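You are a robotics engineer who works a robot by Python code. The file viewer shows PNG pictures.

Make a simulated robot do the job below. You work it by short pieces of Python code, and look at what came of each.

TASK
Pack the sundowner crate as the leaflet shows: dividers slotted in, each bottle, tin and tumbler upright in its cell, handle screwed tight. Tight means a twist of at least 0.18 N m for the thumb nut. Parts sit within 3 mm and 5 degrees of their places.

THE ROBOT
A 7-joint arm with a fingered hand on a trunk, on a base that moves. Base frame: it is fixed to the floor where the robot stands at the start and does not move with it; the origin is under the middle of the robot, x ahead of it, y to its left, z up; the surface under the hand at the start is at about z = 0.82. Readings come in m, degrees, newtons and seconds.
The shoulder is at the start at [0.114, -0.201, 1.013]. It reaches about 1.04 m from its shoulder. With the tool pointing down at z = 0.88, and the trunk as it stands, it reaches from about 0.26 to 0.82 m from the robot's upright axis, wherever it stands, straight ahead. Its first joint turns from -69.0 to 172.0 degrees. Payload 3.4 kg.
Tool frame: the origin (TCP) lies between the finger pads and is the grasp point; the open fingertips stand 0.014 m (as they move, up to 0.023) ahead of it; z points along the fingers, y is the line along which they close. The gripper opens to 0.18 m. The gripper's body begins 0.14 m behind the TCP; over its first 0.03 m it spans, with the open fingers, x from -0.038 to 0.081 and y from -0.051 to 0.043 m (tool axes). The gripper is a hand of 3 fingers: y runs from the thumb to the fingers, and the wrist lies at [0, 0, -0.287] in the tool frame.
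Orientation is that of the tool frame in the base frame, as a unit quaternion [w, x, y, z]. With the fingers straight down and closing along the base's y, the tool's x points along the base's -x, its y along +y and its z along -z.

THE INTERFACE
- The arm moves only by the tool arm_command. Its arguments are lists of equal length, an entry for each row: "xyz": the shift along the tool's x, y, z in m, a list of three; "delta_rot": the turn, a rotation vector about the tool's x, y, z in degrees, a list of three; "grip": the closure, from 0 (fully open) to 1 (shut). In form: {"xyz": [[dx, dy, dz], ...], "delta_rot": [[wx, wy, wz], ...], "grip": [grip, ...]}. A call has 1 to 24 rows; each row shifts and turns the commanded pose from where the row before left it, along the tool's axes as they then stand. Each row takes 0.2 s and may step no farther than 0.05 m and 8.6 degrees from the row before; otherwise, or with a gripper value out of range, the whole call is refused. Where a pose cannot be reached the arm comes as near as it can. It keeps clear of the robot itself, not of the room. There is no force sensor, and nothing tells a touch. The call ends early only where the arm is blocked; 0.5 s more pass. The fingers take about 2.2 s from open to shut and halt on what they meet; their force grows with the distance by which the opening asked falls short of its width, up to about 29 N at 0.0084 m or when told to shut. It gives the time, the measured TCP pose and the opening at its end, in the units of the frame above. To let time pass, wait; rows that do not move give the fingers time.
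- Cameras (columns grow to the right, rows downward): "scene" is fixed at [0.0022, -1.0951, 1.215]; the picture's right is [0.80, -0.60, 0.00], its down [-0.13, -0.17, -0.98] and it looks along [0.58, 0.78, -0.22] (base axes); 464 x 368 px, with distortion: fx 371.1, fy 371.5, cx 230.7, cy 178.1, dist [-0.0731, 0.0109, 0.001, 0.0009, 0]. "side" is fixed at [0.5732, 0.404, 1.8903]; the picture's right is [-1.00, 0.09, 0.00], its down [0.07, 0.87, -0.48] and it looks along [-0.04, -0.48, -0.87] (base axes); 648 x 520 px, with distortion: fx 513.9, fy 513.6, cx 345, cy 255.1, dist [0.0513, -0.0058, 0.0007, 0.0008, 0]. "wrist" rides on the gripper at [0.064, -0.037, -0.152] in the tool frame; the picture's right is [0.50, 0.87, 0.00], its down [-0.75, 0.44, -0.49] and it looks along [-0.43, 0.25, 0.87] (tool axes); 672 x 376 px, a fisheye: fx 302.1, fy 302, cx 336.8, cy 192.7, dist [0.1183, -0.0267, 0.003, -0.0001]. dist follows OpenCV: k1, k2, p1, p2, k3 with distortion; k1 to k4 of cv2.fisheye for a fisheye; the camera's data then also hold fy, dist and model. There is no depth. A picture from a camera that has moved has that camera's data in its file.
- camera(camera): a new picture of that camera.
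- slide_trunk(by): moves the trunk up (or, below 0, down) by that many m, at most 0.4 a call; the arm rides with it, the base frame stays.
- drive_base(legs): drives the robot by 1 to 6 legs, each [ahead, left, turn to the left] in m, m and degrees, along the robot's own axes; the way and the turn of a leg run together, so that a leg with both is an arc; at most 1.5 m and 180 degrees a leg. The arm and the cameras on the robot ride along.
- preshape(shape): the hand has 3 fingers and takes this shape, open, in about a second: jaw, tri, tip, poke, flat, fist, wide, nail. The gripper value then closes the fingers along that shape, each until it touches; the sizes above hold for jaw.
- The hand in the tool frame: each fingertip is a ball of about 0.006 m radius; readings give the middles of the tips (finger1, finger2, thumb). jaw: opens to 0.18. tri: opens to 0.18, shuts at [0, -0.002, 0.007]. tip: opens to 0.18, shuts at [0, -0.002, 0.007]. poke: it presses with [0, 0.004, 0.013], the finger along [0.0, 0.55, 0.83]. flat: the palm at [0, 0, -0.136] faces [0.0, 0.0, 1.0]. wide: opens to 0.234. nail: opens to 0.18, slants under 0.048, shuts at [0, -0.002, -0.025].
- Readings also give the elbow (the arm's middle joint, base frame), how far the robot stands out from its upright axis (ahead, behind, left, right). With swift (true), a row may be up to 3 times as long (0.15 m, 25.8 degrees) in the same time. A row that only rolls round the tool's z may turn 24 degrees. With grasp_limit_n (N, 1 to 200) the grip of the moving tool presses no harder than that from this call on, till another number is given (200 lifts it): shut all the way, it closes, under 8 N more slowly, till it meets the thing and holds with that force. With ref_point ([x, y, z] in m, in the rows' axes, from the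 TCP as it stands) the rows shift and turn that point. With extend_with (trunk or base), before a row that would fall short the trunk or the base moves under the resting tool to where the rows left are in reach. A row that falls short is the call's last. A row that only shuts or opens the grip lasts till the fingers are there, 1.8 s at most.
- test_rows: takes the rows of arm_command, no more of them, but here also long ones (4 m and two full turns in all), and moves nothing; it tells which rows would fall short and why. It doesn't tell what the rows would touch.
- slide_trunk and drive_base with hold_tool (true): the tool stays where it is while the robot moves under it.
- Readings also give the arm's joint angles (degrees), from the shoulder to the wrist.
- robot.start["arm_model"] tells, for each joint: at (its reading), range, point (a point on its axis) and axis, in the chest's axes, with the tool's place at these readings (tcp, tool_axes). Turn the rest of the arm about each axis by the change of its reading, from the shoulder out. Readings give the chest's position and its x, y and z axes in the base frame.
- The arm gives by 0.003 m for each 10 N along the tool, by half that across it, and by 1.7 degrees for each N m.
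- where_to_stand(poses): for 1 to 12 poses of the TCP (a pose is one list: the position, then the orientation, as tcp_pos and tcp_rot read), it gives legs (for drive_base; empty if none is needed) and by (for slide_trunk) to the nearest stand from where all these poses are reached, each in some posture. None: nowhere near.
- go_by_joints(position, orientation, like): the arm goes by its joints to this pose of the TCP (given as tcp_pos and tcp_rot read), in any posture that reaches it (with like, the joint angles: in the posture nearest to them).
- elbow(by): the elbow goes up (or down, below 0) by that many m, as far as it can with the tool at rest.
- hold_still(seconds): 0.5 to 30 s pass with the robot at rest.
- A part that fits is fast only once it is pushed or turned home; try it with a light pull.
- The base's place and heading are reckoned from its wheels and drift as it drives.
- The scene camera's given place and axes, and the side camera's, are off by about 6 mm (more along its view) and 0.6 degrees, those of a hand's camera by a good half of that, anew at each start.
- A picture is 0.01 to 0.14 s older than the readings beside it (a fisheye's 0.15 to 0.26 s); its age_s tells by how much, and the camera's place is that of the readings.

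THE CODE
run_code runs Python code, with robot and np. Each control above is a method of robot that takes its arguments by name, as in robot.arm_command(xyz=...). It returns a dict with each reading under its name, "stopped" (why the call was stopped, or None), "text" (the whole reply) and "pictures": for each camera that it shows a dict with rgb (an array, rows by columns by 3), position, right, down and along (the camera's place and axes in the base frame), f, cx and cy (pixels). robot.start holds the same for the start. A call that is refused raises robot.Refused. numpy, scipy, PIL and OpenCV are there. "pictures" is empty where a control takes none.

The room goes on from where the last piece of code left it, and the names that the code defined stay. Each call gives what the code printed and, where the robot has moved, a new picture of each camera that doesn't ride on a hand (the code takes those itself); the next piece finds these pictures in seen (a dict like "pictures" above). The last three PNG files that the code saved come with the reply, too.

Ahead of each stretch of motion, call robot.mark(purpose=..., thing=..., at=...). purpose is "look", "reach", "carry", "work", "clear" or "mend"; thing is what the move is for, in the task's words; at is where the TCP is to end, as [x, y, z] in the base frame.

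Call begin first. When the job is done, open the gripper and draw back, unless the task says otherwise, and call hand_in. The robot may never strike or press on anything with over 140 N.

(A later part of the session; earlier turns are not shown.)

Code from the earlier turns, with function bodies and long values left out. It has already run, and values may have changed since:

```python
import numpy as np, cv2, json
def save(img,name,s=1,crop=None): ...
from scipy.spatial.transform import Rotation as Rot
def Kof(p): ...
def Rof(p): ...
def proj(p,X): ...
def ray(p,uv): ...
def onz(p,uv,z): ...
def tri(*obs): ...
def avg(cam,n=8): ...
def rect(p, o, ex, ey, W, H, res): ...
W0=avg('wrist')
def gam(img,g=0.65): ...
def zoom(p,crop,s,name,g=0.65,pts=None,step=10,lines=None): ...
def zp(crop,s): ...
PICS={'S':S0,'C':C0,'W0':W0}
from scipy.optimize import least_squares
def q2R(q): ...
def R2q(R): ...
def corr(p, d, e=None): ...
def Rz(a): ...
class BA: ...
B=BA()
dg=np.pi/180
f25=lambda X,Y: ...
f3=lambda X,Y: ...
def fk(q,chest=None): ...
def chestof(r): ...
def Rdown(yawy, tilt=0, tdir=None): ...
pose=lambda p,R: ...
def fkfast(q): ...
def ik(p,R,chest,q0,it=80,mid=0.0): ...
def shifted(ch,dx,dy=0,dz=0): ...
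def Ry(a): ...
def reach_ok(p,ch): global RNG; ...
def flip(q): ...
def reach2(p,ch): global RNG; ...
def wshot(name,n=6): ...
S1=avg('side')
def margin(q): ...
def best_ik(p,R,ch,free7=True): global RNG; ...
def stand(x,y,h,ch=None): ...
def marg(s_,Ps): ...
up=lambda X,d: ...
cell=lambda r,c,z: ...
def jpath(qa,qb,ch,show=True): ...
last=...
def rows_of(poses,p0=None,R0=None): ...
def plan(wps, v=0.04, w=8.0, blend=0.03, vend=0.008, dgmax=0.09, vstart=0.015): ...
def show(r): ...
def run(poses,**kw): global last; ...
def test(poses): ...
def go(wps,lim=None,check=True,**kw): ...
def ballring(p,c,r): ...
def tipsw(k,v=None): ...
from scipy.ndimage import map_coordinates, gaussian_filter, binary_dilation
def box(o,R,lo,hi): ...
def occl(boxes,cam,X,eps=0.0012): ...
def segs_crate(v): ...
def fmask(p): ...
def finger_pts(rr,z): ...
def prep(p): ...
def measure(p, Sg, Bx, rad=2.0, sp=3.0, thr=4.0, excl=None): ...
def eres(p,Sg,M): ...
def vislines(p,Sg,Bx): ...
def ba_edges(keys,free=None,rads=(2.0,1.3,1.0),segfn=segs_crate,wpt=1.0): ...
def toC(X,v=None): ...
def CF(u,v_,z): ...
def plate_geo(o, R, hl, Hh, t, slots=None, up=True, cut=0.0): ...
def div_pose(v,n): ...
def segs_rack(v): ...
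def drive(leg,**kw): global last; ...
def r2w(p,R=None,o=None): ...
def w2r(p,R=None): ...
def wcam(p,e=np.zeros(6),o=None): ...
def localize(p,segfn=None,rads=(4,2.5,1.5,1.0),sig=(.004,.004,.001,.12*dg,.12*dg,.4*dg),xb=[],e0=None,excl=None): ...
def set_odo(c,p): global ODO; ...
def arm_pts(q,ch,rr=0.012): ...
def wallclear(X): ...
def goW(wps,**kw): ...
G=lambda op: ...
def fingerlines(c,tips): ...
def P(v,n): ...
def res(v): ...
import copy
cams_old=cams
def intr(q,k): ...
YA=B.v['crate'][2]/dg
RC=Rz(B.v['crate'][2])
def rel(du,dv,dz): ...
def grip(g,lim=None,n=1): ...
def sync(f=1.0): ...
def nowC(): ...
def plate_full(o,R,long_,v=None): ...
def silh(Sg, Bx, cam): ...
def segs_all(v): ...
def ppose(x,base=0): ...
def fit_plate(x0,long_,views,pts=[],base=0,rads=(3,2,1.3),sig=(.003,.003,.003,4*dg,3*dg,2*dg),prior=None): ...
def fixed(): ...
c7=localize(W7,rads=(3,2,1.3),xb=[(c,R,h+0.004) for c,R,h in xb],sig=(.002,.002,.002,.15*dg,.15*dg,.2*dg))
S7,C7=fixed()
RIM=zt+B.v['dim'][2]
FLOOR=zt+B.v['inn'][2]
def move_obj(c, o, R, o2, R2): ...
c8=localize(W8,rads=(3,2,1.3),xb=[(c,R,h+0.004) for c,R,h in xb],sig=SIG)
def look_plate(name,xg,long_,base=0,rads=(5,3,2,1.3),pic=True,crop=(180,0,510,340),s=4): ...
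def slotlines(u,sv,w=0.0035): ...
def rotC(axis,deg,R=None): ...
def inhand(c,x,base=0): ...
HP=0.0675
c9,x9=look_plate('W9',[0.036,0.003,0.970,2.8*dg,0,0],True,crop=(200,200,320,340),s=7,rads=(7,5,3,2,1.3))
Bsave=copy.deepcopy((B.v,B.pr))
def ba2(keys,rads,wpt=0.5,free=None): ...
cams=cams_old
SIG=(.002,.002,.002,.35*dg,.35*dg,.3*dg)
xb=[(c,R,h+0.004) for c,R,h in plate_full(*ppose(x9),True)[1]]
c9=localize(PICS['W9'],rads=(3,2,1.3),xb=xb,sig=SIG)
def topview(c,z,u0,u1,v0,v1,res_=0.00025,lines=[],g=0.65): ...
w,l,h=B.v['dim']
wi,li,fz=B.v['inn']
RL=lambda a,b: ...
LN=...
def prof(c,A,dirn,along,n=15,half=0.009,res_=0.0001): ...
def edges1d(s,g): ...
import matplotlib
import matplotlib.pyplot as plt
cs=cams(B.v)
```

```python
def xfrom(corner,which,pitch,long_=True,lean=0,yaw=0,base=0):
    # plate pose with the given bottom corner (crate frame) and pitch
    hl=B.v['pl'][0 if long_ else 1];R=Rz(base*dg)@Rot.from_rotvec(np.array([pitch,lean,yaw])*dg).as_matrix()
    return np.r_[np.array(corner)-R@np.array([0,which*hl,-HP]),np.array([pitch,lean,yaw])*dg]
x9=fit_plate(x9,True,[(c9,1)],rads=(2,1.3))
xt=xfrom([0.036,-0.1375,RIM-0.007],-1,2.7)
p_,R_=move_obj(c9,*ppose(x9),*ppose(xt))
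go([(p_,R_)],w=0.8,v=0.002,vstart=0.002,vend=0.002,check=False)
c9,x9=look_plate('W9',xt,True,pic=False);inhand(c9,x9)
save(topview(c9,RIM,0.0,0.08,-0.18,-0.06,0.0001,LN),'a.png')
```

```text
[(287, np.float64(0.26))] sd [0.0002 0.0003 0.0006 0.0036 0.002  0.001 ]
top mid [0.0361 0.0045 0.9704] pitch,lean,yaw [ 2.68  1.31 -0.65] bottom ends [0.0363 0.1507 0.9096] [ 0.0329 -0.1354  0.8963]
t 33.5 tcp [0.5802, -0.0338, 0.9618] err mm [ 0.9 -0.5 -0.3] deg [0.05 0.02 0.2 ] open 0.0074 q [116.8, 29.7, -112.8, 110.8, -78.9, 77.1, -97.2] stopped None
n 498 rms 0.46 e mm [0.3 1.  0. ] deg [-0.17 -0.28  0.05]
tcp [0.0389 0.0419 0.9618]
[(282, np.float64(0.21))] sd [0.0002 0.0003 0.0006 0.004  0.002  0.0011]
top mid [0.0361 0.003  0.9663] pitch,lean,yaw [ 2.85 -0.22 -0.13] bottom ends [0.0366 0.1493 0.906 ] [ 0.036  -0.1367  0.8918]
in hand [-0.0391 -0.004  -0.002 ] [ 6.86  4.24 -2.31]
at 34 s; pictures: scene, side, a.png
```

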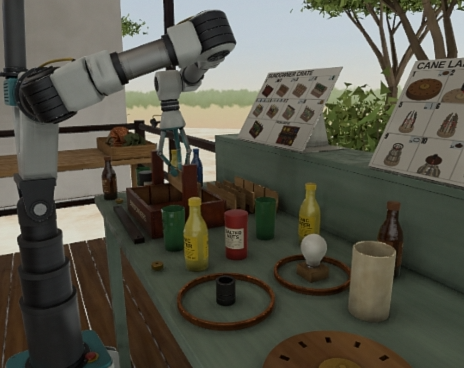

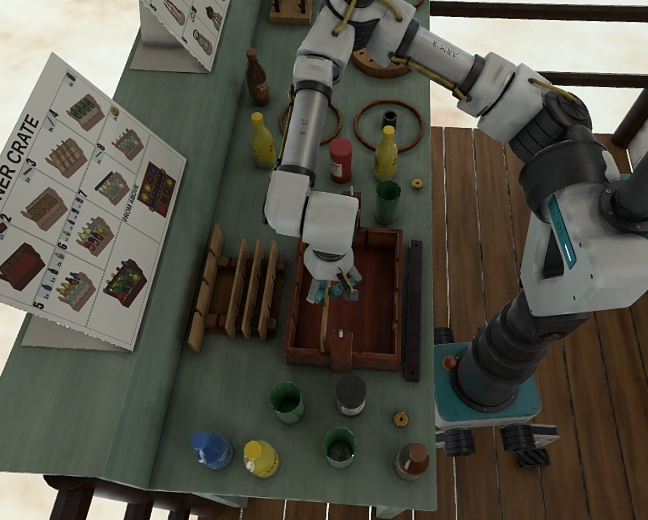

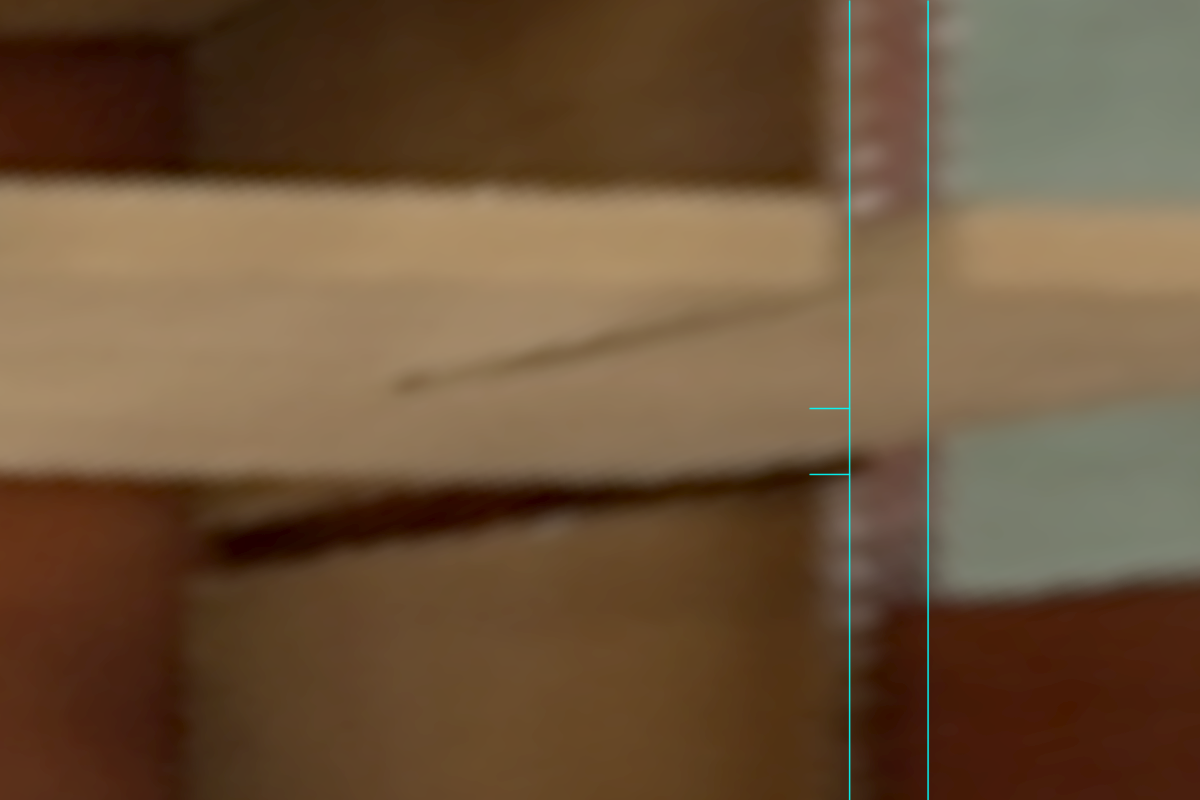

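```python
go([(rel(-0.0002,-0.0066,0.0),)],v=0.0025,vstart=0.0025,vend=0.002,check=False)
c9,x9=look_plate('W9',x9+[0,-0.0066,0,0,0,0],True,pic=False);inhand(c9,x9)
save(topview(c9,RIM,0.0,0.08,-0.18,-0.06,0.0001,LN),'a.png')
```

```text
t 34.6 tcp [0.5776, -0.0371, 0.962] err mm [-0.5  2.7 -0.1] deg [ 0.2  -0.15  0.05] open 0.0073 q [116.9, 30.6, -112.8, 111.4, -79.1, 77.0, -97.5] stopped None
n 511 rms 0.44 e mm [-0.   1.7  0.1] deg [-0.07 -0.14 -0.  ]
tcp [0.0364 0.0389 0.9621]
[(289, np.float64(0.23))] sd [0.0002 0.0003 0.0006 0.0038 0.002  0.0011]
top mid [ 0.0363 -0.0005  0.9661] pitch,lean,yaw [3.46 0.18 0.05] bottom ends [0.036  0.1465 0.9073] [ 0.0362 -0.1393  0.8901]
in hand [-0.0395 -0.0012 -0.0014] [ 7.24  4.62 -1.94]
at 35 s; pictures: scene, side, a.png
```

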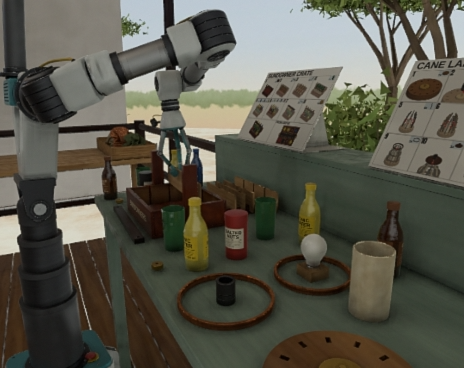

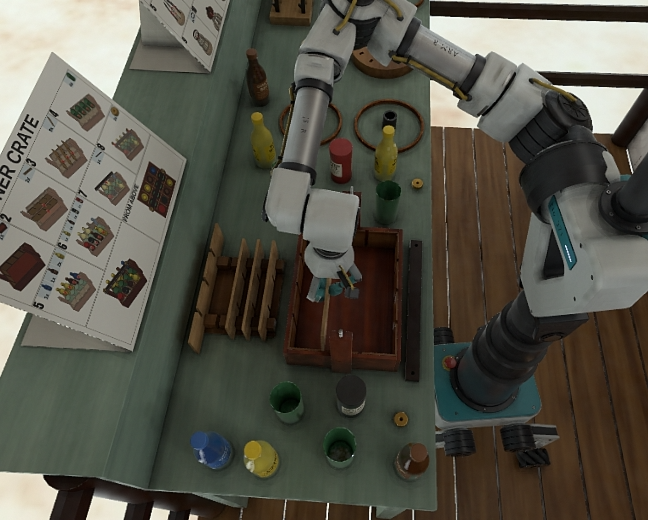

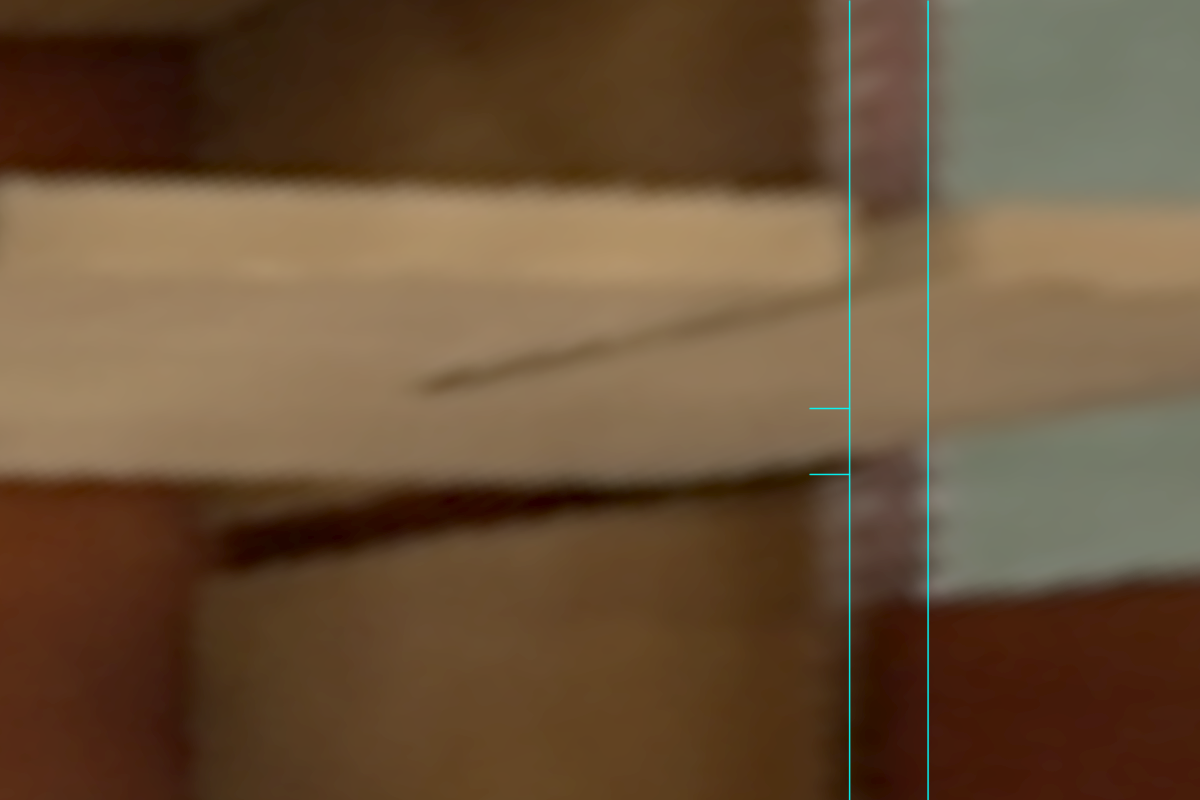

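```python
go([(rel(-0.0002,-0.004,0.0),)],v=0.003,vstart=0.003,vend=0.003,check=False)
c9,x9=look_plate('W9',x9+[0,-0.003,0,0,0,0],True,pic=False);inhand(c9,x9)
save(topview(c9,RIM,0.0,0.08,-0.18,-0.06,0.0001,LN),'a.png')
```

```text
t 35.4 tcp [0.578, -0.0428, 0.9624] err mm [0.7 1.  0.3] deg [ 0.2  -0.15  0.05] open 0.0073 q [117.0, 31.4, -112.9, 111.8, -79.3, 77.1, -97.8] stopped None
n 438 rms 0.43 e mm [ 1.7  2.9 -0.2] deg [-0.12 -0.09  0.17]
tcp [0.0392 0.0349 0.9622]
[(282, np.float64(0.24))] sd [0.0002 0.0003 0.0007 0.0036 0.0021 0.0011]
top mid [ 0.0369 -0.0027  0.9664] pitch,lean,yaw [3.7  0.49 0.02] bottom ends [0.0363 0.1445 0.9083] [ 0.0363 -0.1412  0.8898]
in hand [-0.0377 -0.0034 -0.0019] [ 7.53  4.89 -2.14]
at 35 s; pictures: scene, side, a.png
```

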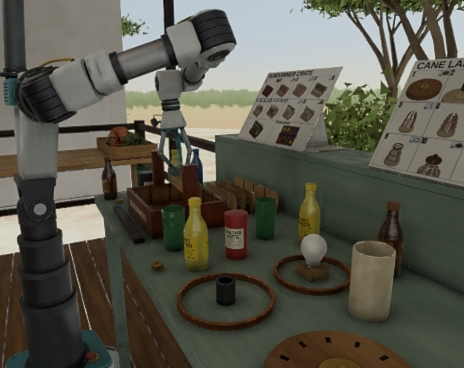

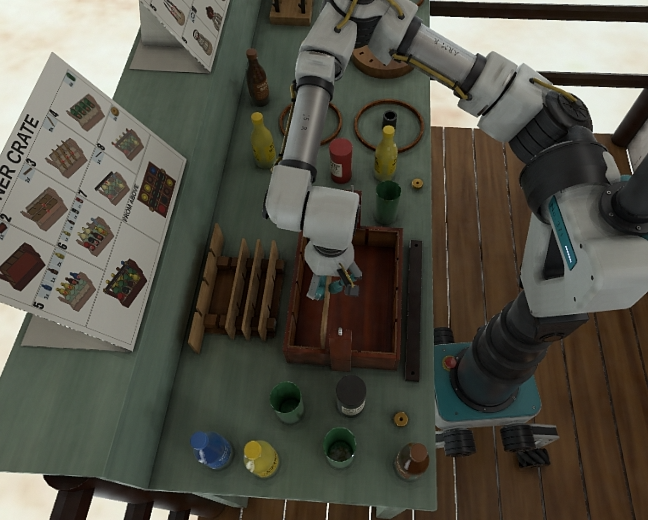

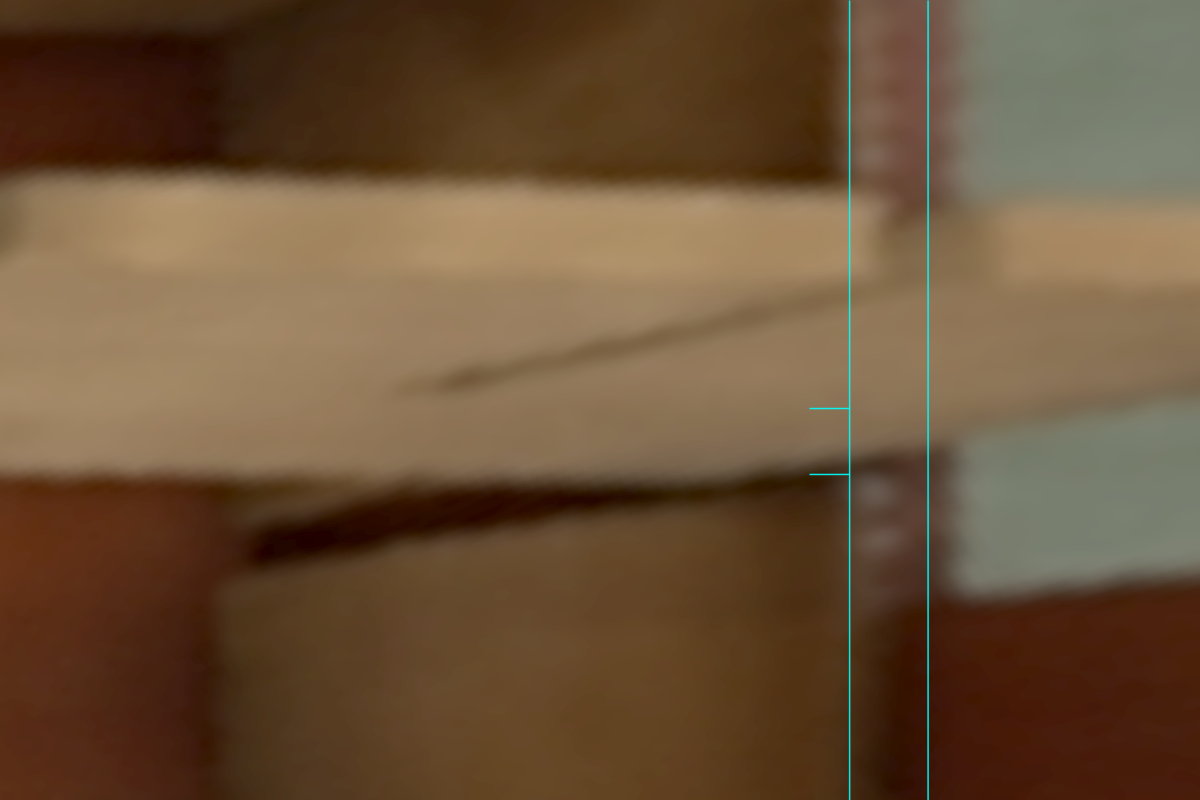

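```python
S9,C9=fixed()
def crate_from_side(Sx,xb=[],rads=(3,2,1.3,1.0),sig=(.004,.004,1*dg)):
    v=dict(B.v);x=B.v['crate'].copy();x0=x.copy()
    for rad in rads:
        v['crate']=x;Sg,Bx=segs_crate(v);M=measure(Sx,Sg,Bx+xb,rad,sp=2)
        def f(x):
            v['crate']=x;return np.r_[eres(Sx,segs_crate(v)[0],M)/0.5,(x-x0)/np.array(sig)]
        x=least_squares(f,x,x_scale=0.01,loss='soft_l1').x
    d=RC.T@np.r_[(x-x0)[:2],0];print('side: n',len(M),'rms',(f(x)[:-3]*.5).std().round(2),'crate shift u,v mm',(d[:2]*1e3).round(2),'yaw',round((x-x0)[2]/dg,2));return x
def handboxes(c): return [box(c['tcp'],c['R'],[-0.075,-0.08,-0.2],[0.09,0.06,0.015]),box(c['tcp'],c['R'],[-0.12,-0.12,-0.36],[0.12,0.12,-0.2])]
crate_from_side(prep(corr(S1,B.v['dS'])));crate_from_side(S7,handboxes(c7));xc=crate_from_side(S9,handboxes(c9))
Sg,Bx=plate_full(*ppose(x9),True);Sc,Bc=segs_all(B.v)
a=zoom(S9,(305,320,350,375),15,'b.png',step=0);b=zoom(S9,(305,320,350,375),15,'b.png',step=0,lines=vislines(S9,Sg+Sc,Bx+Bc));save(np.hstack([a,b]),'b.png')
save(topview(c9,RIM,-0.135,0.135,-0.18,0.18,0.00025,LN),'a.png')
```

```text
side: n 653 rms 0.29 crate shift u,v mm [-0.01 -0.21] yaw 0.05
side: n 204 rms 0.32 crate shift u,v mm [-0.28 -4.4 ] yaw -0.13
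side: n 174 rms 0.31 crate shift u,v mm [ 0.84 -3.8 ] yaw -0.15
at 35 s; pictures: b.png, a.png
```

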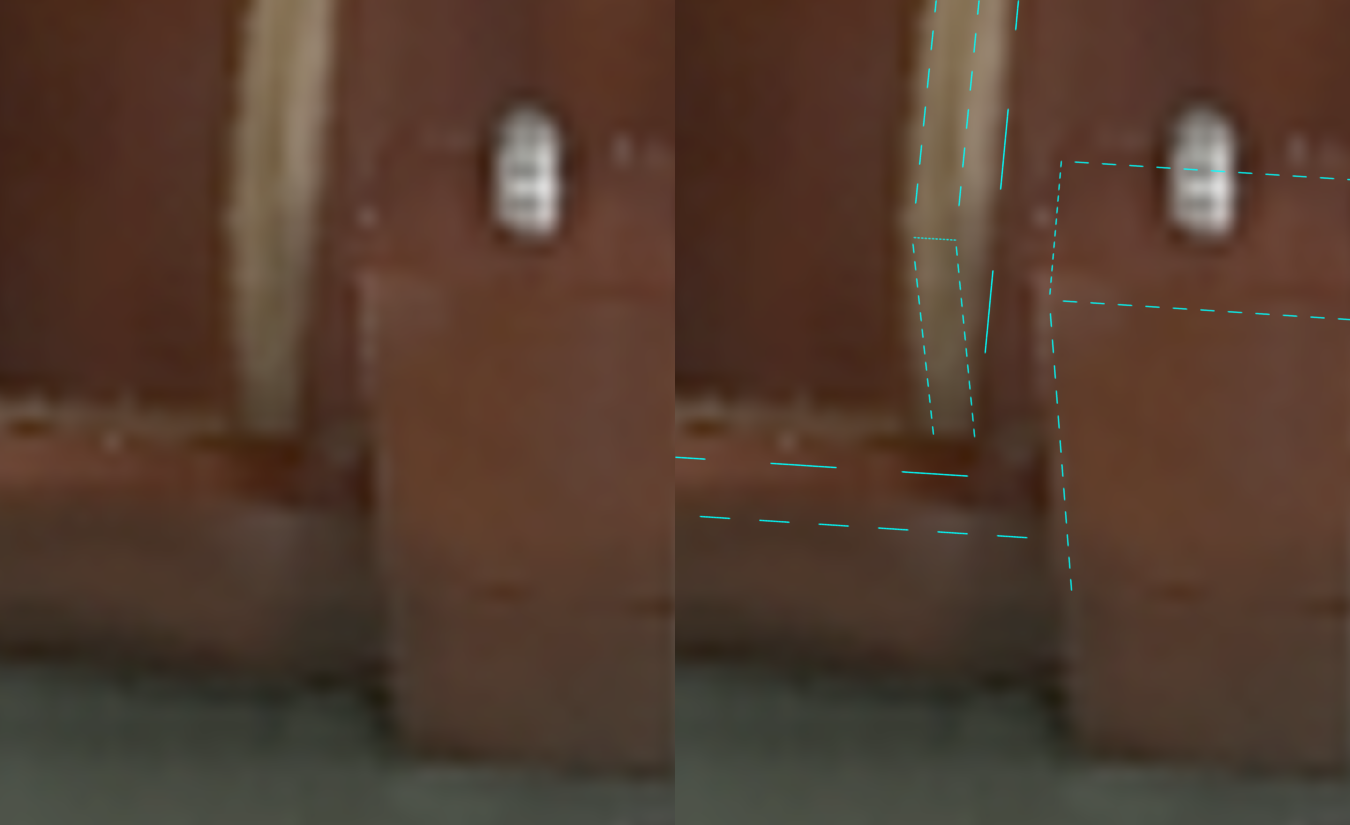

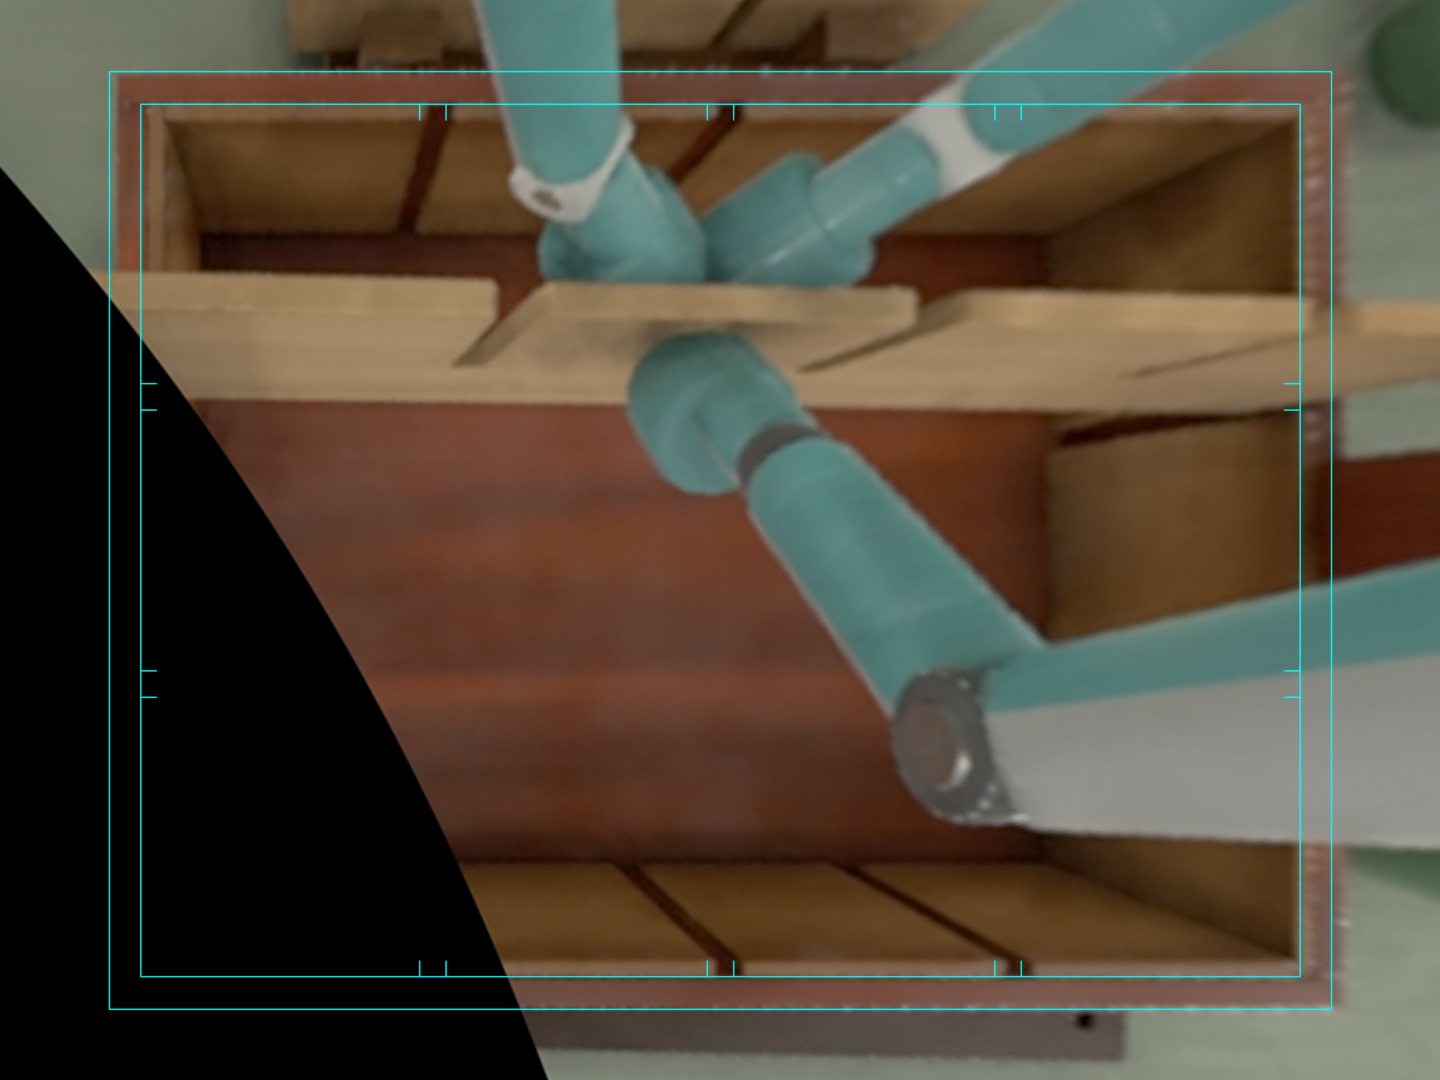

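```python
RACKF=B.v['crate'].copy()
def div_pose(v,n):
    cx,cy,a=RACKF;d=v['d'+n];return np.array([cx,cy,v['zt'][0]])+Rz(a)@np.array([d[0],d[1],v['pl'][4]]),Rz(a+d[2])@Ry(d[3])
def set_crate(x):
    global RC,YA
    B.v['crate']=np.array(x,float);RC=Rz(x[2]);YA=x[2]/dg
B.v['dim'][:2]=[0.1167,0.1527];B.v['pl'][0]=0.1438;B.v['pl'][3]=0.0058;B.v['sw'][0]=0.0078
def segs_crate2(v,cam):
    cx,cy,a=v['crate'];o=np.array([cx,cy,v['zt'][0]]);R=Rz(a);w,l,h=v['dim'];wi,li,fz=v['inn'];tl,hl,pu,pv,sw=v['lin'];pw,p0,p1,ph=v['post'];sw=0.0035
    T=lambda *x:o+R@np.array(x);cl=R.T@(cam-o);Sg=[]
    for s in(1,-1):
        Sg+=[(T(s*w,-l,h),T(s*w,l,h),'sil',R@[s,0,0]),(T(-w,s*l,h),T(-pw-.003,s*l,h),'sil',R@[0,s,0]),(T(w,s*l,h),T(pw+.003,s*l,h),'sil',R@[0,s,0])]
        Sg+=[(T(s*wi,-li,fz),T(s*wi,li,fz),'e',None),(T(-wi,s*li,fz),T(wi,s*li,fz),'e',None)]
        Sg+=[(T(s*wi,-li,hl),T(s*wi,li,hl),'e',None),(T(-wi,s*li,hl),T(wi,s*li,hl),'e',None)]
        for t in(1,-1):
            y=t*pu+sw*np.sign(cl[0]-t*pu);Sg+=[(T(y,s*li,fz+.006),T(y,s*li,hl-.005),'e',None)]
            Sg+=[(T(t*pw,s*p0,h+.01),T(t*pw,s*p0,ph),'e',None),(T(t*pw,s*p1,h+.01),T(t*pw,s*p1,ph),'e',None),(T(t*pw,s*p0,ph),T(t*pw,s*p1,ph),'e',None)]
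        Sg+=[(T(-pw,s*p0,ph),T(pw,s*p0,ph),'e',None),(T(-pw,s*p1,ph),T(pw,s*p1,ph),'e',None)]
        for t in(1,0,-1):
            y=t*pv+sw*np.sign(cl[1]-t*pv);Sg+=[(T(s*wi,y,fz+.006),T(s*wi,y,hl-.005),'e',None)]*2
    return Sg
def loc2(p,xb=[],rads=(2.5,1.6,1.2),sig=None,extra=None,tries=((0,0),),verbose=True):
    prep(p);sig=np.array(SIG if sig is None else sig);Bx=segs_all(B.v)[1]+xb;best=None
    for du,dv in tries:
        e=np.r_[RC@[du,dv,0],0,0,0];Sg=segs_crate2(B.v,wcam(p,e)['position'])+(extra(wcam(p,e)['position']) if extra else [])
        for rad in rads:
            M=measure(wcam(p,e),Sg,Bx,rad)
            e=least_squares(lambda x:np.r_[eres(wcam(p,x),Sg,M)/0.6,x/sig],e,x_scale=0.01,loss='soft_l1').x
        c=wcam(p,e);r=eres(c,Sg,M)/M[:,6];sc=(np.exp(-0.5*(r/0.4)**2)*M[:,6]).sum()
        if best is None or sc>best[0]:best=(sc,e,c,M,r,Sg)
    sc,e,c,M,r,Sg=best;c['e']=e;c['M']=M;c['r']=r
    if verbose:print('loc n',len(M),'score',round(sc),'rms',(r*M[:,6]).std().round(2),'e(crate) mm',(RC.T@e[:3]*1e3).round(1),'deg',(RC.T@e[3:]/dg).round(2))
    return c
x9w=ppose(x9);set_crate(xc);xb=[(c,R,h+0.004) for c,R,h in plate_full(*x9w,True)[1]]
TR5=((0,0),(0.002,0),(-0.002,0),(0,0.002),(0,-0.002))
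c9=loc2(PICS['W9'],xb,tries=TR5);M,r=c9['M'],c9['r'];print([(int(i),int((M[:,0]==i).sum()),round(float(np.median(r[M[:,0]==i])),2)) for i in np.unique(M[:,0])])
x9=fit_plate(x9,True,[(c9,1)],rads=(4,3,2,1.3));print(toC(c9['tcp']))
w,l,h=B.v['dim'];LN[0]=RL(w,l)
save(topview(c9,RIM,-0.135,0.135,-0.18,0.18,0.00025,LN),'a.png')
```

```text
loc n 537 score 336 rms 0.39 e(crate) mm [ 2.4  1.2 -1. ] deg [-0.05 -0.03 -0.04]
[(0, 46, 0.27), (2, 20, 0.19), (3, 46, 0.52), (4, 2, -0.11), (5, 43, -0.06), (6, 16, 0.17), (17, 9, 0.4), (18, 9, 0.4), (23, 82, 0.18), (24, 14, 0.28), (25, 14, -0.18), (26, 61, -0.36), (27, 15, 0.28), (28, 77, 0.05), (29, 26, -0.29), (30, 6, 0.04), (31, 3, -0.19), (42, 11, -0.03), (43, 11, -0.03), (44, 13, 0.22), (45, 13, 0.22)]
[(283, np.float64(0.2))] sd [0.0002 0.0003 0.0006 0.0035 0.0021 0.001 ]
top mid [ 0.0373 -0.0011  0.9646] pitch,lean,yaw [ 3.61  0.39 -0.08] bottom ends [0.0371 0.1467 0.9063] [ 0.0366 -0.1403  0.8882]
[0.0395 0.0368 0.9614]
at 35 s; pictures: a.png
```

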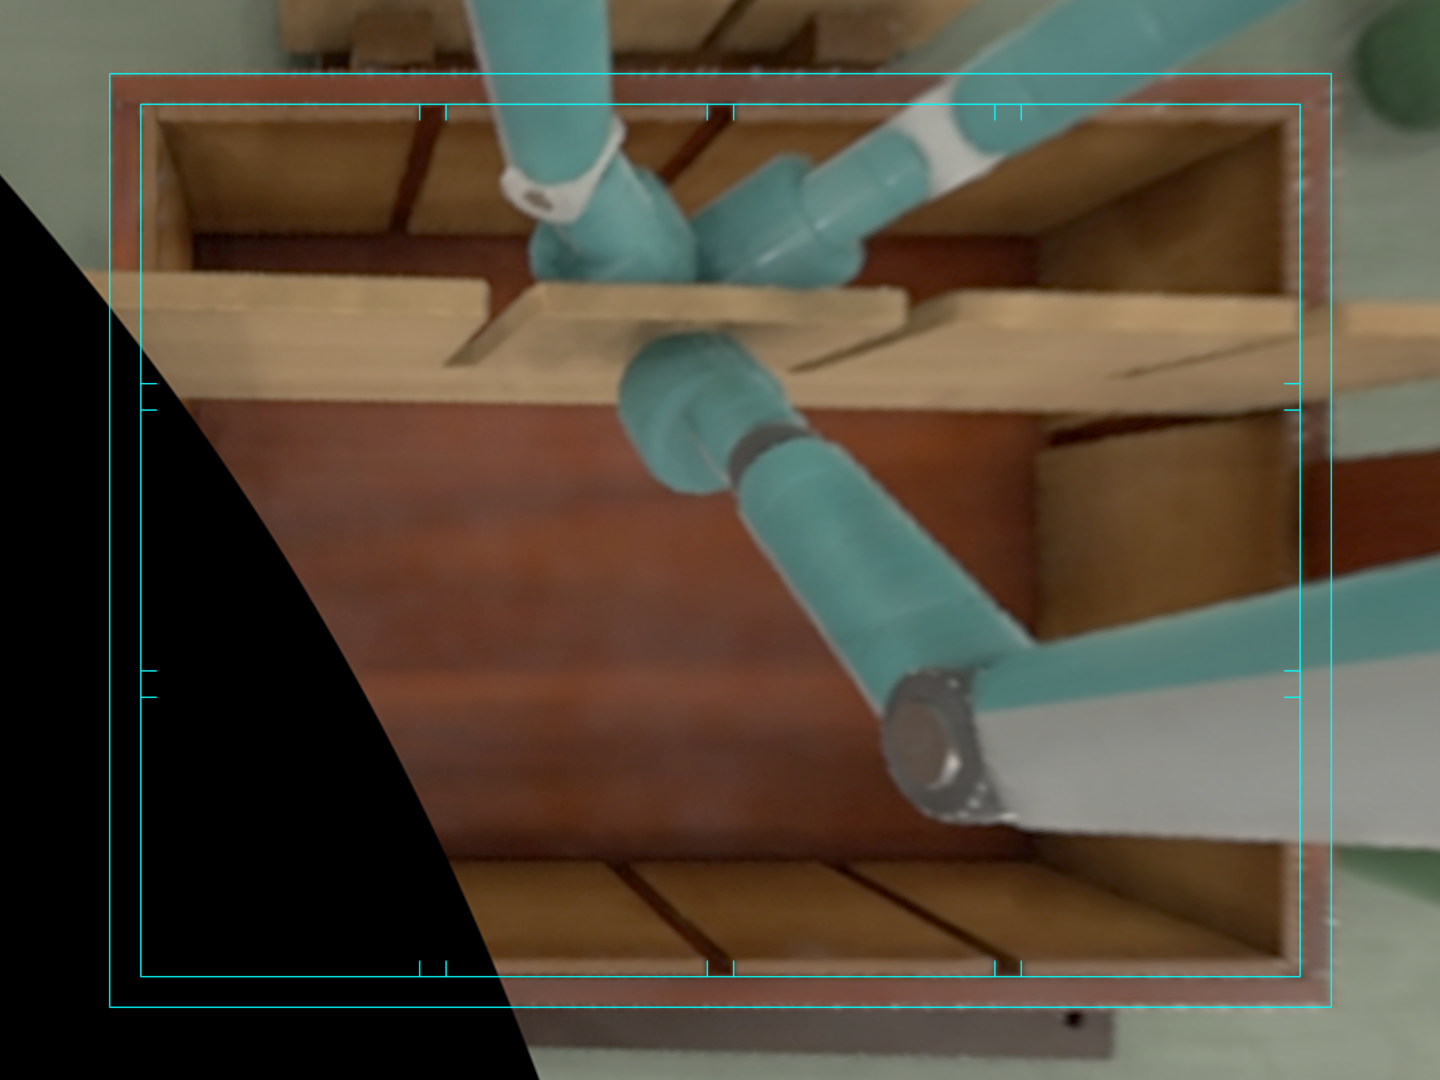

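```python
def look_plate(name,xg,long_,base=0,rads=(4,3,2,1.3),extra=None,tries=TR5):
    Wn=wshot(name);xb=plate_full(*ppose(xg,base),long_)[1]
    c=loc2(Wn,[(c,R,h+0.004) for c,R,h in xb],tries=tries,extra=extra);print('tcp',toC(c['tcp']))
    x=fit_plate(xg,long_,[(c,1)],rads=rads,base=base);inhand(c,x,base);return c,x
go([(rel(-0.0010,0.0035,0.0),)],v=0.003,vstart=0.003,vend=0.003,check=False)
c9,x9=look_plate('W9',x9+[-0.001,0.002,0,0,0,0],True)
```

```text
t 36.2 tcp [0.5769, -0.041, 0.9624] err mm [ 0.1 -0.9  0.3] deg [-0.04 -0.06  0.12] open 0.0073 q [116.9, 31.0, -112.8, 111.8, -79.3, 77.2, -97.4] stopped None
loc n 539 score 332 rms 0.38 e(crate) mm [ 1.3  1.6 -0.5] deg [-0.04 -0.07  0.12]
tcp [0.037  0.0388 0.9619]
[(287, np.float64(0.2))] sd [0.0002 0.0003 0.0006 0.0036 0.0021 0.0011]
top mid [ 0.0368 -0.0013  0.9641] pitch,lean,yaw [3.49 0.29 0.11] bottom ends [0.0362 0.1464 0.9054] [ 0.0367 -0.1407  0.8879]
in hand [-0.0401 -0.0017  0.0006] [ 7.5   4.6  -2.23]
at 36 s; pictures: scene, side
```

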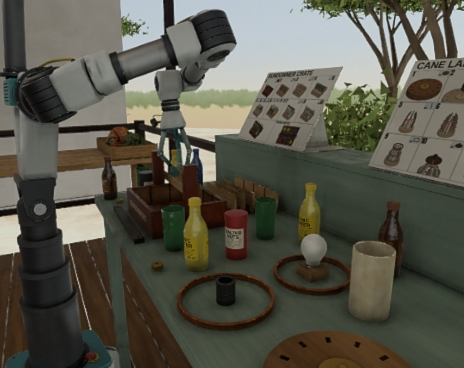

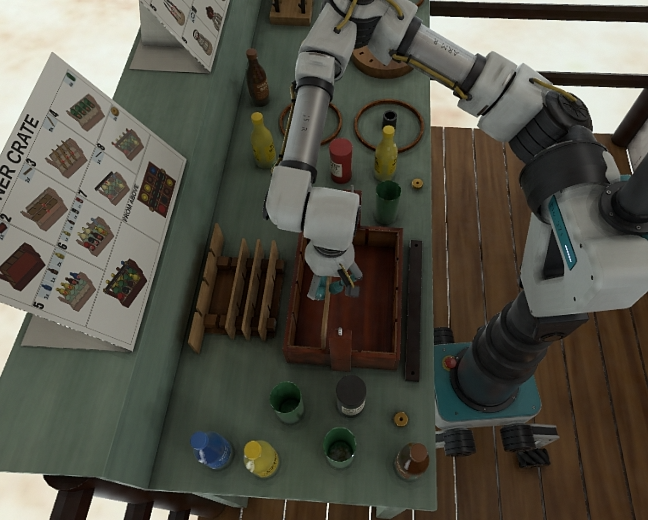

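```python
for k in('W0','W1','W2','W3','W4','W5','W6','W7','W8','W9'):
    p=PICS[k];print(k,p['R'].T@(p['position']-p['tcp']),(Rot.from_matrix((Rof(p)@p['R'])@(Rof(W0)@W0['R']).T).as_rotvec()/dg).round(2))
print([robot.camera(camera='wrist')['pictures']['wrist']['position'] for _ in range(3)])
print('cam in crate',toC(c9['position']))
```

```text
W0 [ 0.0636 -0.0374 -0.1514] [0. 0. 0.]
W1 [ 0.0645 -0.037  -0.1514] [-0.02  0.02  0.12]
W2 [ 0.0642 -0.0379 -0.1512] [-0.06 -0.2  -0.01]
W3 [ 0.064  -0.039  -0.1512] [-0.06 -0.19 -0.07]
W4 [ 0.0646 -0.0369 -0.1521] [ 0.11 -0.12  0.17]
W5 [ 0.0647 -0.0372 -0.1517] [ 0.07 -0.15  0.23]
W6 [ 0.0636 -0.0358 -0.1521] [ 0.11 -0.15  0.13]
W7 [ 0.0639 -0.0379 -0.1507] [ 0.1  -0.18  0.16]
W8 [ 0.0645 -0.0371 -0.1524] [-0.01 -0.07  0.09]
W9 [ 0.0622 -0.0367 -0.1515] [-0.1  -0.05  0.06]
[array([0.5384, 0.0368, 1.106 ]), array([0.5384, 0.0368, 1.106 ]), array([0.5384, 0.0368, 1.106 ])]
cam in crate [-0.0083  0.1068  1.1049]
at 36 s; pictures: none, as the robot has not moved
```

```python
MNT=np.array([0.064,-0.0373,-0.1516]);MR=Rot.from_matrix([Rof(PICS[k])@PICS[k]['R'] for k in('W0','W1','W2','W3','W4','W5','W6','W7','W8','W9')]).mean().as_matrix()
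def wshot(name,n=6):
    p=avg('wrist',n);p['R']=Rof(p).T@MR;p['tcp']=p['position']-p['R']@MNT;p['tips']=np.array(last['fingertips']);PICS[name]=p;return p
def shift(a,b,box_):
    x0,y0,x1,y1=box_;A=cv2.cvtColor(a['rgb'],cv2.COLOR_RGB2GRAY).astype(np.float32);Bm=cv2.cvtColor(b['rgb'],cv2.COLOR_RGB2GRAY).astype(np.float32)
    Wm=np.array([[1,0,x0],[0,1,y0]],np.float32)
    cc,Wm=cv2.findTransformECC(A[y0:y1,x0:x1],Bm,Wm,cv2.MOTION_TRANSLATION,(3,100,1e-6),None,3);return (Wm[:,2]-[x0,y0]).round(2),round(cc,3)
S10,C10=fixed();SR=prep(corr(S1,B.v['dS']))
for nm,bx in[('crate LB',(280,335,312,372)),('crate LF',(365,340,403,376)),('crate RF',(375,222,405,250)),('wrist',(305,200,355,240)),('hand',(305,255,360,300)),('tin',(330,375,370,420))]:
    print(nm,shift(S9,S10,bx), shift(SR,S10,bx) if nm[:2] in('cr','ti') else '')
```

```text
crate LB (array([ 0.3 , -0.03]), 0.993) (array([-1.01, -1.86]), 0.883)
crate LF (array([-0.1 , -0.11]), 0.994) (array([-0.68, -1.53]), 0.957)
crate RF (array([ 0.05, -0.02]), 0.997) (array([-0.08, -0.86]), 0.979)
wrist (array([0.36, 1.  ]), 0.974) 
hand (array([0.43, 0.5 ]), 0.99) 
tin (array([ 0.  , -0.01]), 0.999) (array([ 0.02, -0.01]), 0.994)
at 36 s; pictures: none, as the robot has not moved
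```

```python
go([(rel(0,0.0012,0.0),rotC([0,0,1],-0.35))],v=0.003,vstart=0.003,vend=0.003,check=False)
c9,x9=look_plate('W9',x9+[0,0.001,0,0,0,-0.3*dg],True)
```

```text
t 36.6 tcp [0.5767, -0.0407, 0.9621] err mm [-0.3 -1.7  0. ] deg [-0.03 -0.06  0.39] open 0.0073 q [116.9, 30.8, -112.8, 111.7, -79.2, 77.2, -97.4] stopped None
loc n 546 score 338 rms 0.39 e(crate) mm [ 0.5  1.7 -0.7] deg [-0.05 -0.08  0.11]
tcp [0.0363 0.0375 0.9612]
[(287, np.float64(0.19))] sd [0.0002 0.0003 0.0006 0.0036 0.002  0.001 ]
top mid [ 0.0358 -0.0009  0.9639] pitch,lean,yaw [3.38 0.1  0.43] bottom ends [0.0346 0.1466 0.905 ] [ 0.0367 -0.1405  0.888 ]
in hand [-0.0384 -0.0019 -0.    ] [ 7.43  4.29 -1.86]
at 37 s; pictures: scene, side
```

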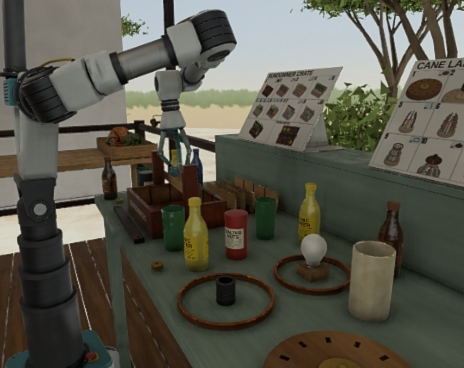

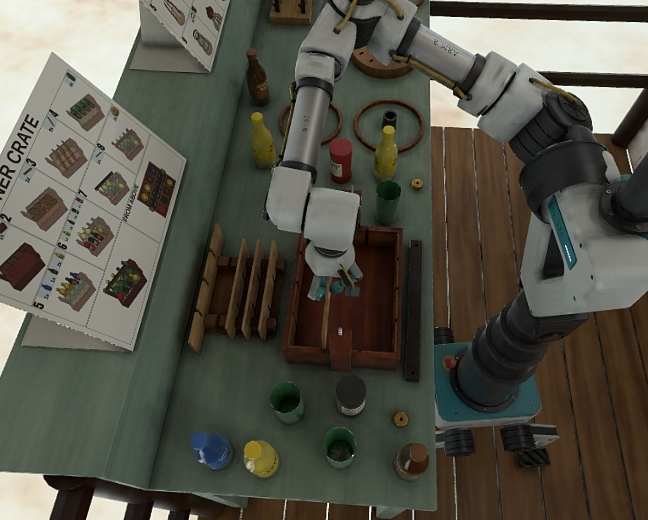

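```python
go([(rel(0.0003,0.004,0.0),)],v=0.004,vstart=0.004,vend=0.004,check=False)
c9,x9=look_plate('W9',x9+[0,0.003,0,0,0,-0.2*dg],True)
```

```text
t 37.3 tcp [0.5774, -0.0384, 0.9612] err mm [-0.6 -3.3 -0.9] deg [-0.03 -0.06  0.39] open 0.0073 q [116.7, 30.1, -112.7, 111.3, -79.2, 77.2, -97.0] stopped None
loc n 555 score 334 rms 0.39 e(crate) mm [ 1.6 -0.3 -0.8] deg [ 0.02 -0.03  0.11]
tcp [0.0362 0.0404 0.9605]
[(290, np.float64(0.2))] sd [0.0002 0.0003 0.0006 0.0038 0.002  0.0011]
top mid [0.0355 0.0018 0.9633] pitch,lean,yaw [2.79 0.15 0.21] bottom ends [0.0348 0.1488 0.9029] [ 0.0359 -0.1385  0.8889]
in hand [-0.0386 -0.002  -0.0002] [ 6.92  4.31 -2.06]
at 37 s; pictures: scene, side
```

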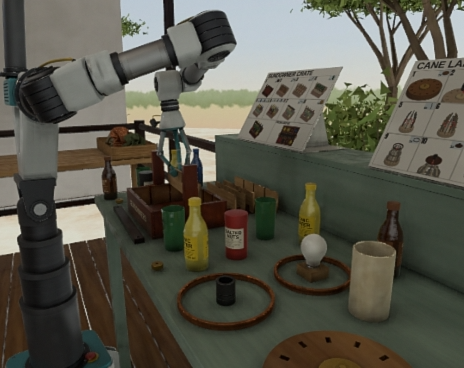

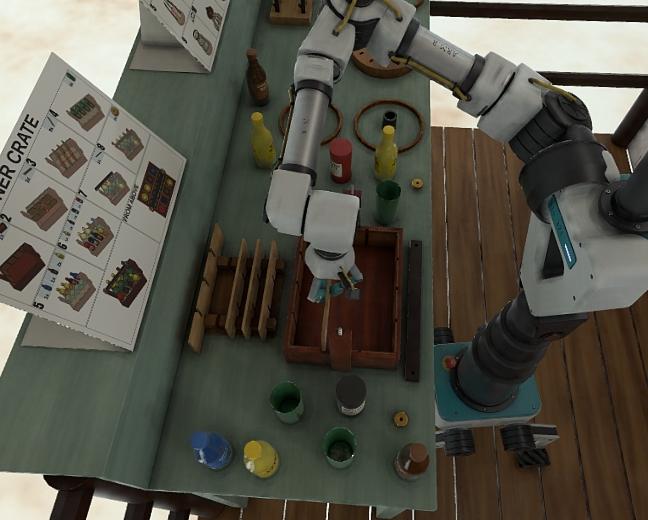

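```python
go([(rel(-0.0001,-0.0085,0.0),rotC([0,0,1],-0.2))],v=0.003,vstart=0.003,vend=0.002,check=False)
c9,x9=look_plate('W9',x9+[0,-0.004,0,0,0,-0.2*dg],True)
S11,C11=fixed()
for nm,bx in[('crate LB',(280,335,312,372)),('crate LF',(365,340,403,376)),('crate RF',(375,222,405,250))]:print(nm,shift(S10,S11,bx))
```

```text
t 38.4 tcp [0.575, -0.0451, 0.9619] err mm [-1.5 -1.7 -0.2] deg [0.07 0.   0.11] open 0.0073 q [116.8, 31.3, -112.8, 111.9, -79.4, 77.3, -97.1] stopped None
loc n 559 score 342 rms 0.39 e(crate) mm [ 0.5  0.5 -0.8] deg [-0.06  0.03  0.02]
tcp [0.0367 0.0347 0.9608]
[(287, np.float64(0.21))] sd [0.0002 0.0003 0.0006 0.0038 0.002  0.0011]
top mid [ 0.0356 -0.0037  0.9639] pitch,lean,yaw [ 2.97  0.11 -0.24] bottom ends [0.0361 0.1434 0.9039] [ 0.0349 -0.1438  0.889 ]
in hand [-0.0385 -0.0021 -0.0005] [ 6.97  4.23 -2.03]
crate LB (array([ 0.  , -0.02]), 0.999)
crate LF (array([-0.02,  0.01]), 0.998)
crate RF (array([ 0.01, -0.01]), 0.999)
at 38 s; pictures: scene, side
```

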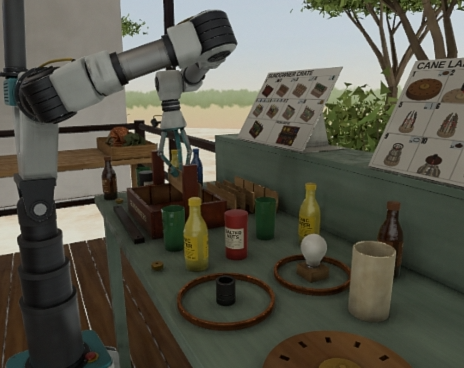

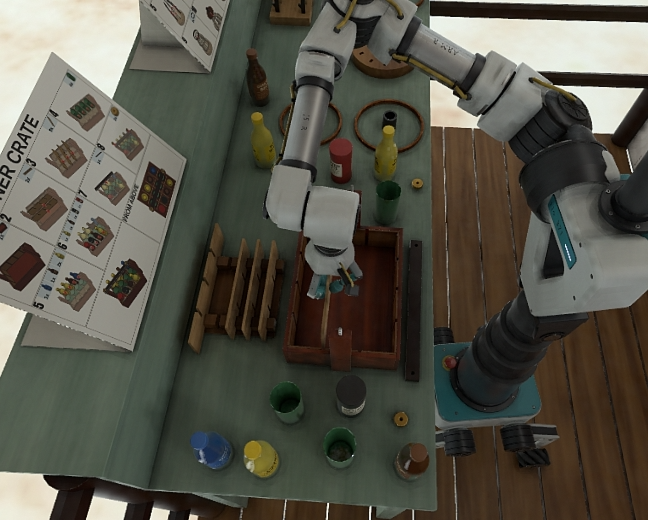

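```python
robot.mark(purpose='carry',thing='long divider',at=[float(a) for a in CF(0.037,0.036,0.897)])
go([(rel(-0.0002,0.0,-0.011),)],v=0.004,vstart=0.003,vend=0.003,check=False)
c9,x9=look_plate('W9',x9+[0,0,-0.011,0,0,0],True)
```

```text
t 39.3 tcp [0.5763, -0.0429, 0.9531] err mm [-0.   0.5  2. ] deg [0.16 0.08 0.11] open 0.0073 q [115.8, 31.2, -113.2, 111.9, -80.4, 76.6, -96.7] stopped None
loc n 569 score 352 rms 0.38 e(crate) mm [ 1.3 -0.3  1.7] deg [-0.1   0.06  0.06]
tcp [0.0366 0.036  0.9524]
[(285, np.float64(0.2))] sd [0.0002 0.0003 0.0006 0.004  0.0019 0.0011]
top mid [ 0.0355 -0.0012  0.9574] pitch,lean,yaw [ 0.55  0.17 -0.08] bottom ends [0.0355 0.1432 0.8913] [ 0.0351 -0.1444  0.8885]
in hand [-0.0375 -0.0019 -0.0025] [ 4.46  4.25 -1.77]
at 39 s; pictures: scene, side
```

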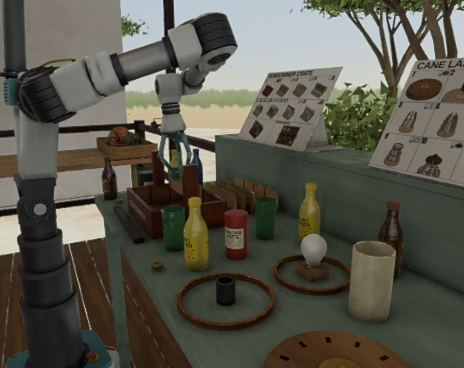

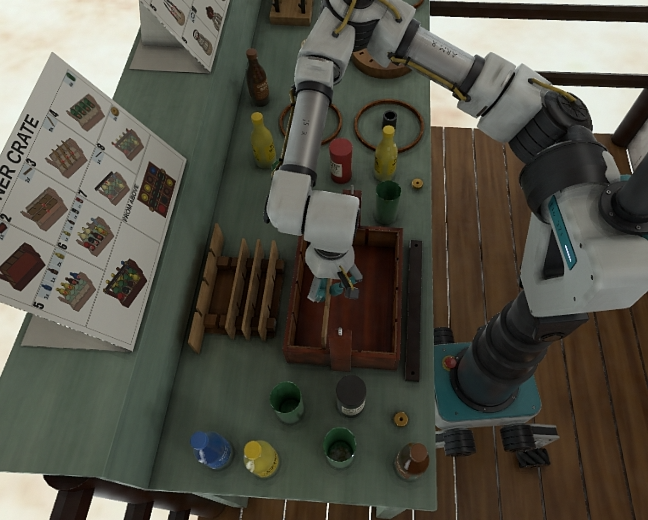

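```python
go([(rel(0,0.0027,0),None,None,0.003),(rel(0,0.0027,-0.02),)],v=0.007,vstart=0.003,vend=0.004,blend=0,check=False)
c9,x9=look_plate('W9',[0.0355,0,x9[2]-0.02,0.5*dg,0,0],True,rads=(6,4,2,1.3))
```

```text
t 40.5 tcp [0.5766, -0.0398, 0.9338] err mm [-0.2  0.9  2.7] deg [0.16 0.08 0.11] open 0.0077 q [114.1, 30.2, -114.6, 111.7, -82.3, 74.7, -95.7] stopped None
loc n 618 score 367 rms 0.42 e(crate) mm [1.7 2.4 0.5] deg [0.06 0.27 0.24]
tcp [0.0367 0.0404 0.9338]
[(295, np.float64(0.2))] sd [0.0002 0.0002 0.0006 0.004  0.0017 0.0011]
top mid [0.0354 0.0048 0.9426] pitch,lean,yaw [-4.94 -0.01 -0.17] bottom ends [0.0359 0.1422 0.8629] [ 0.035  -0.1443  0.8877]
in hand [-0.0361 -0.0018 -0.0064] [-1.04  4.02 -1.76]
at 41 s; pictures: scene, side
```

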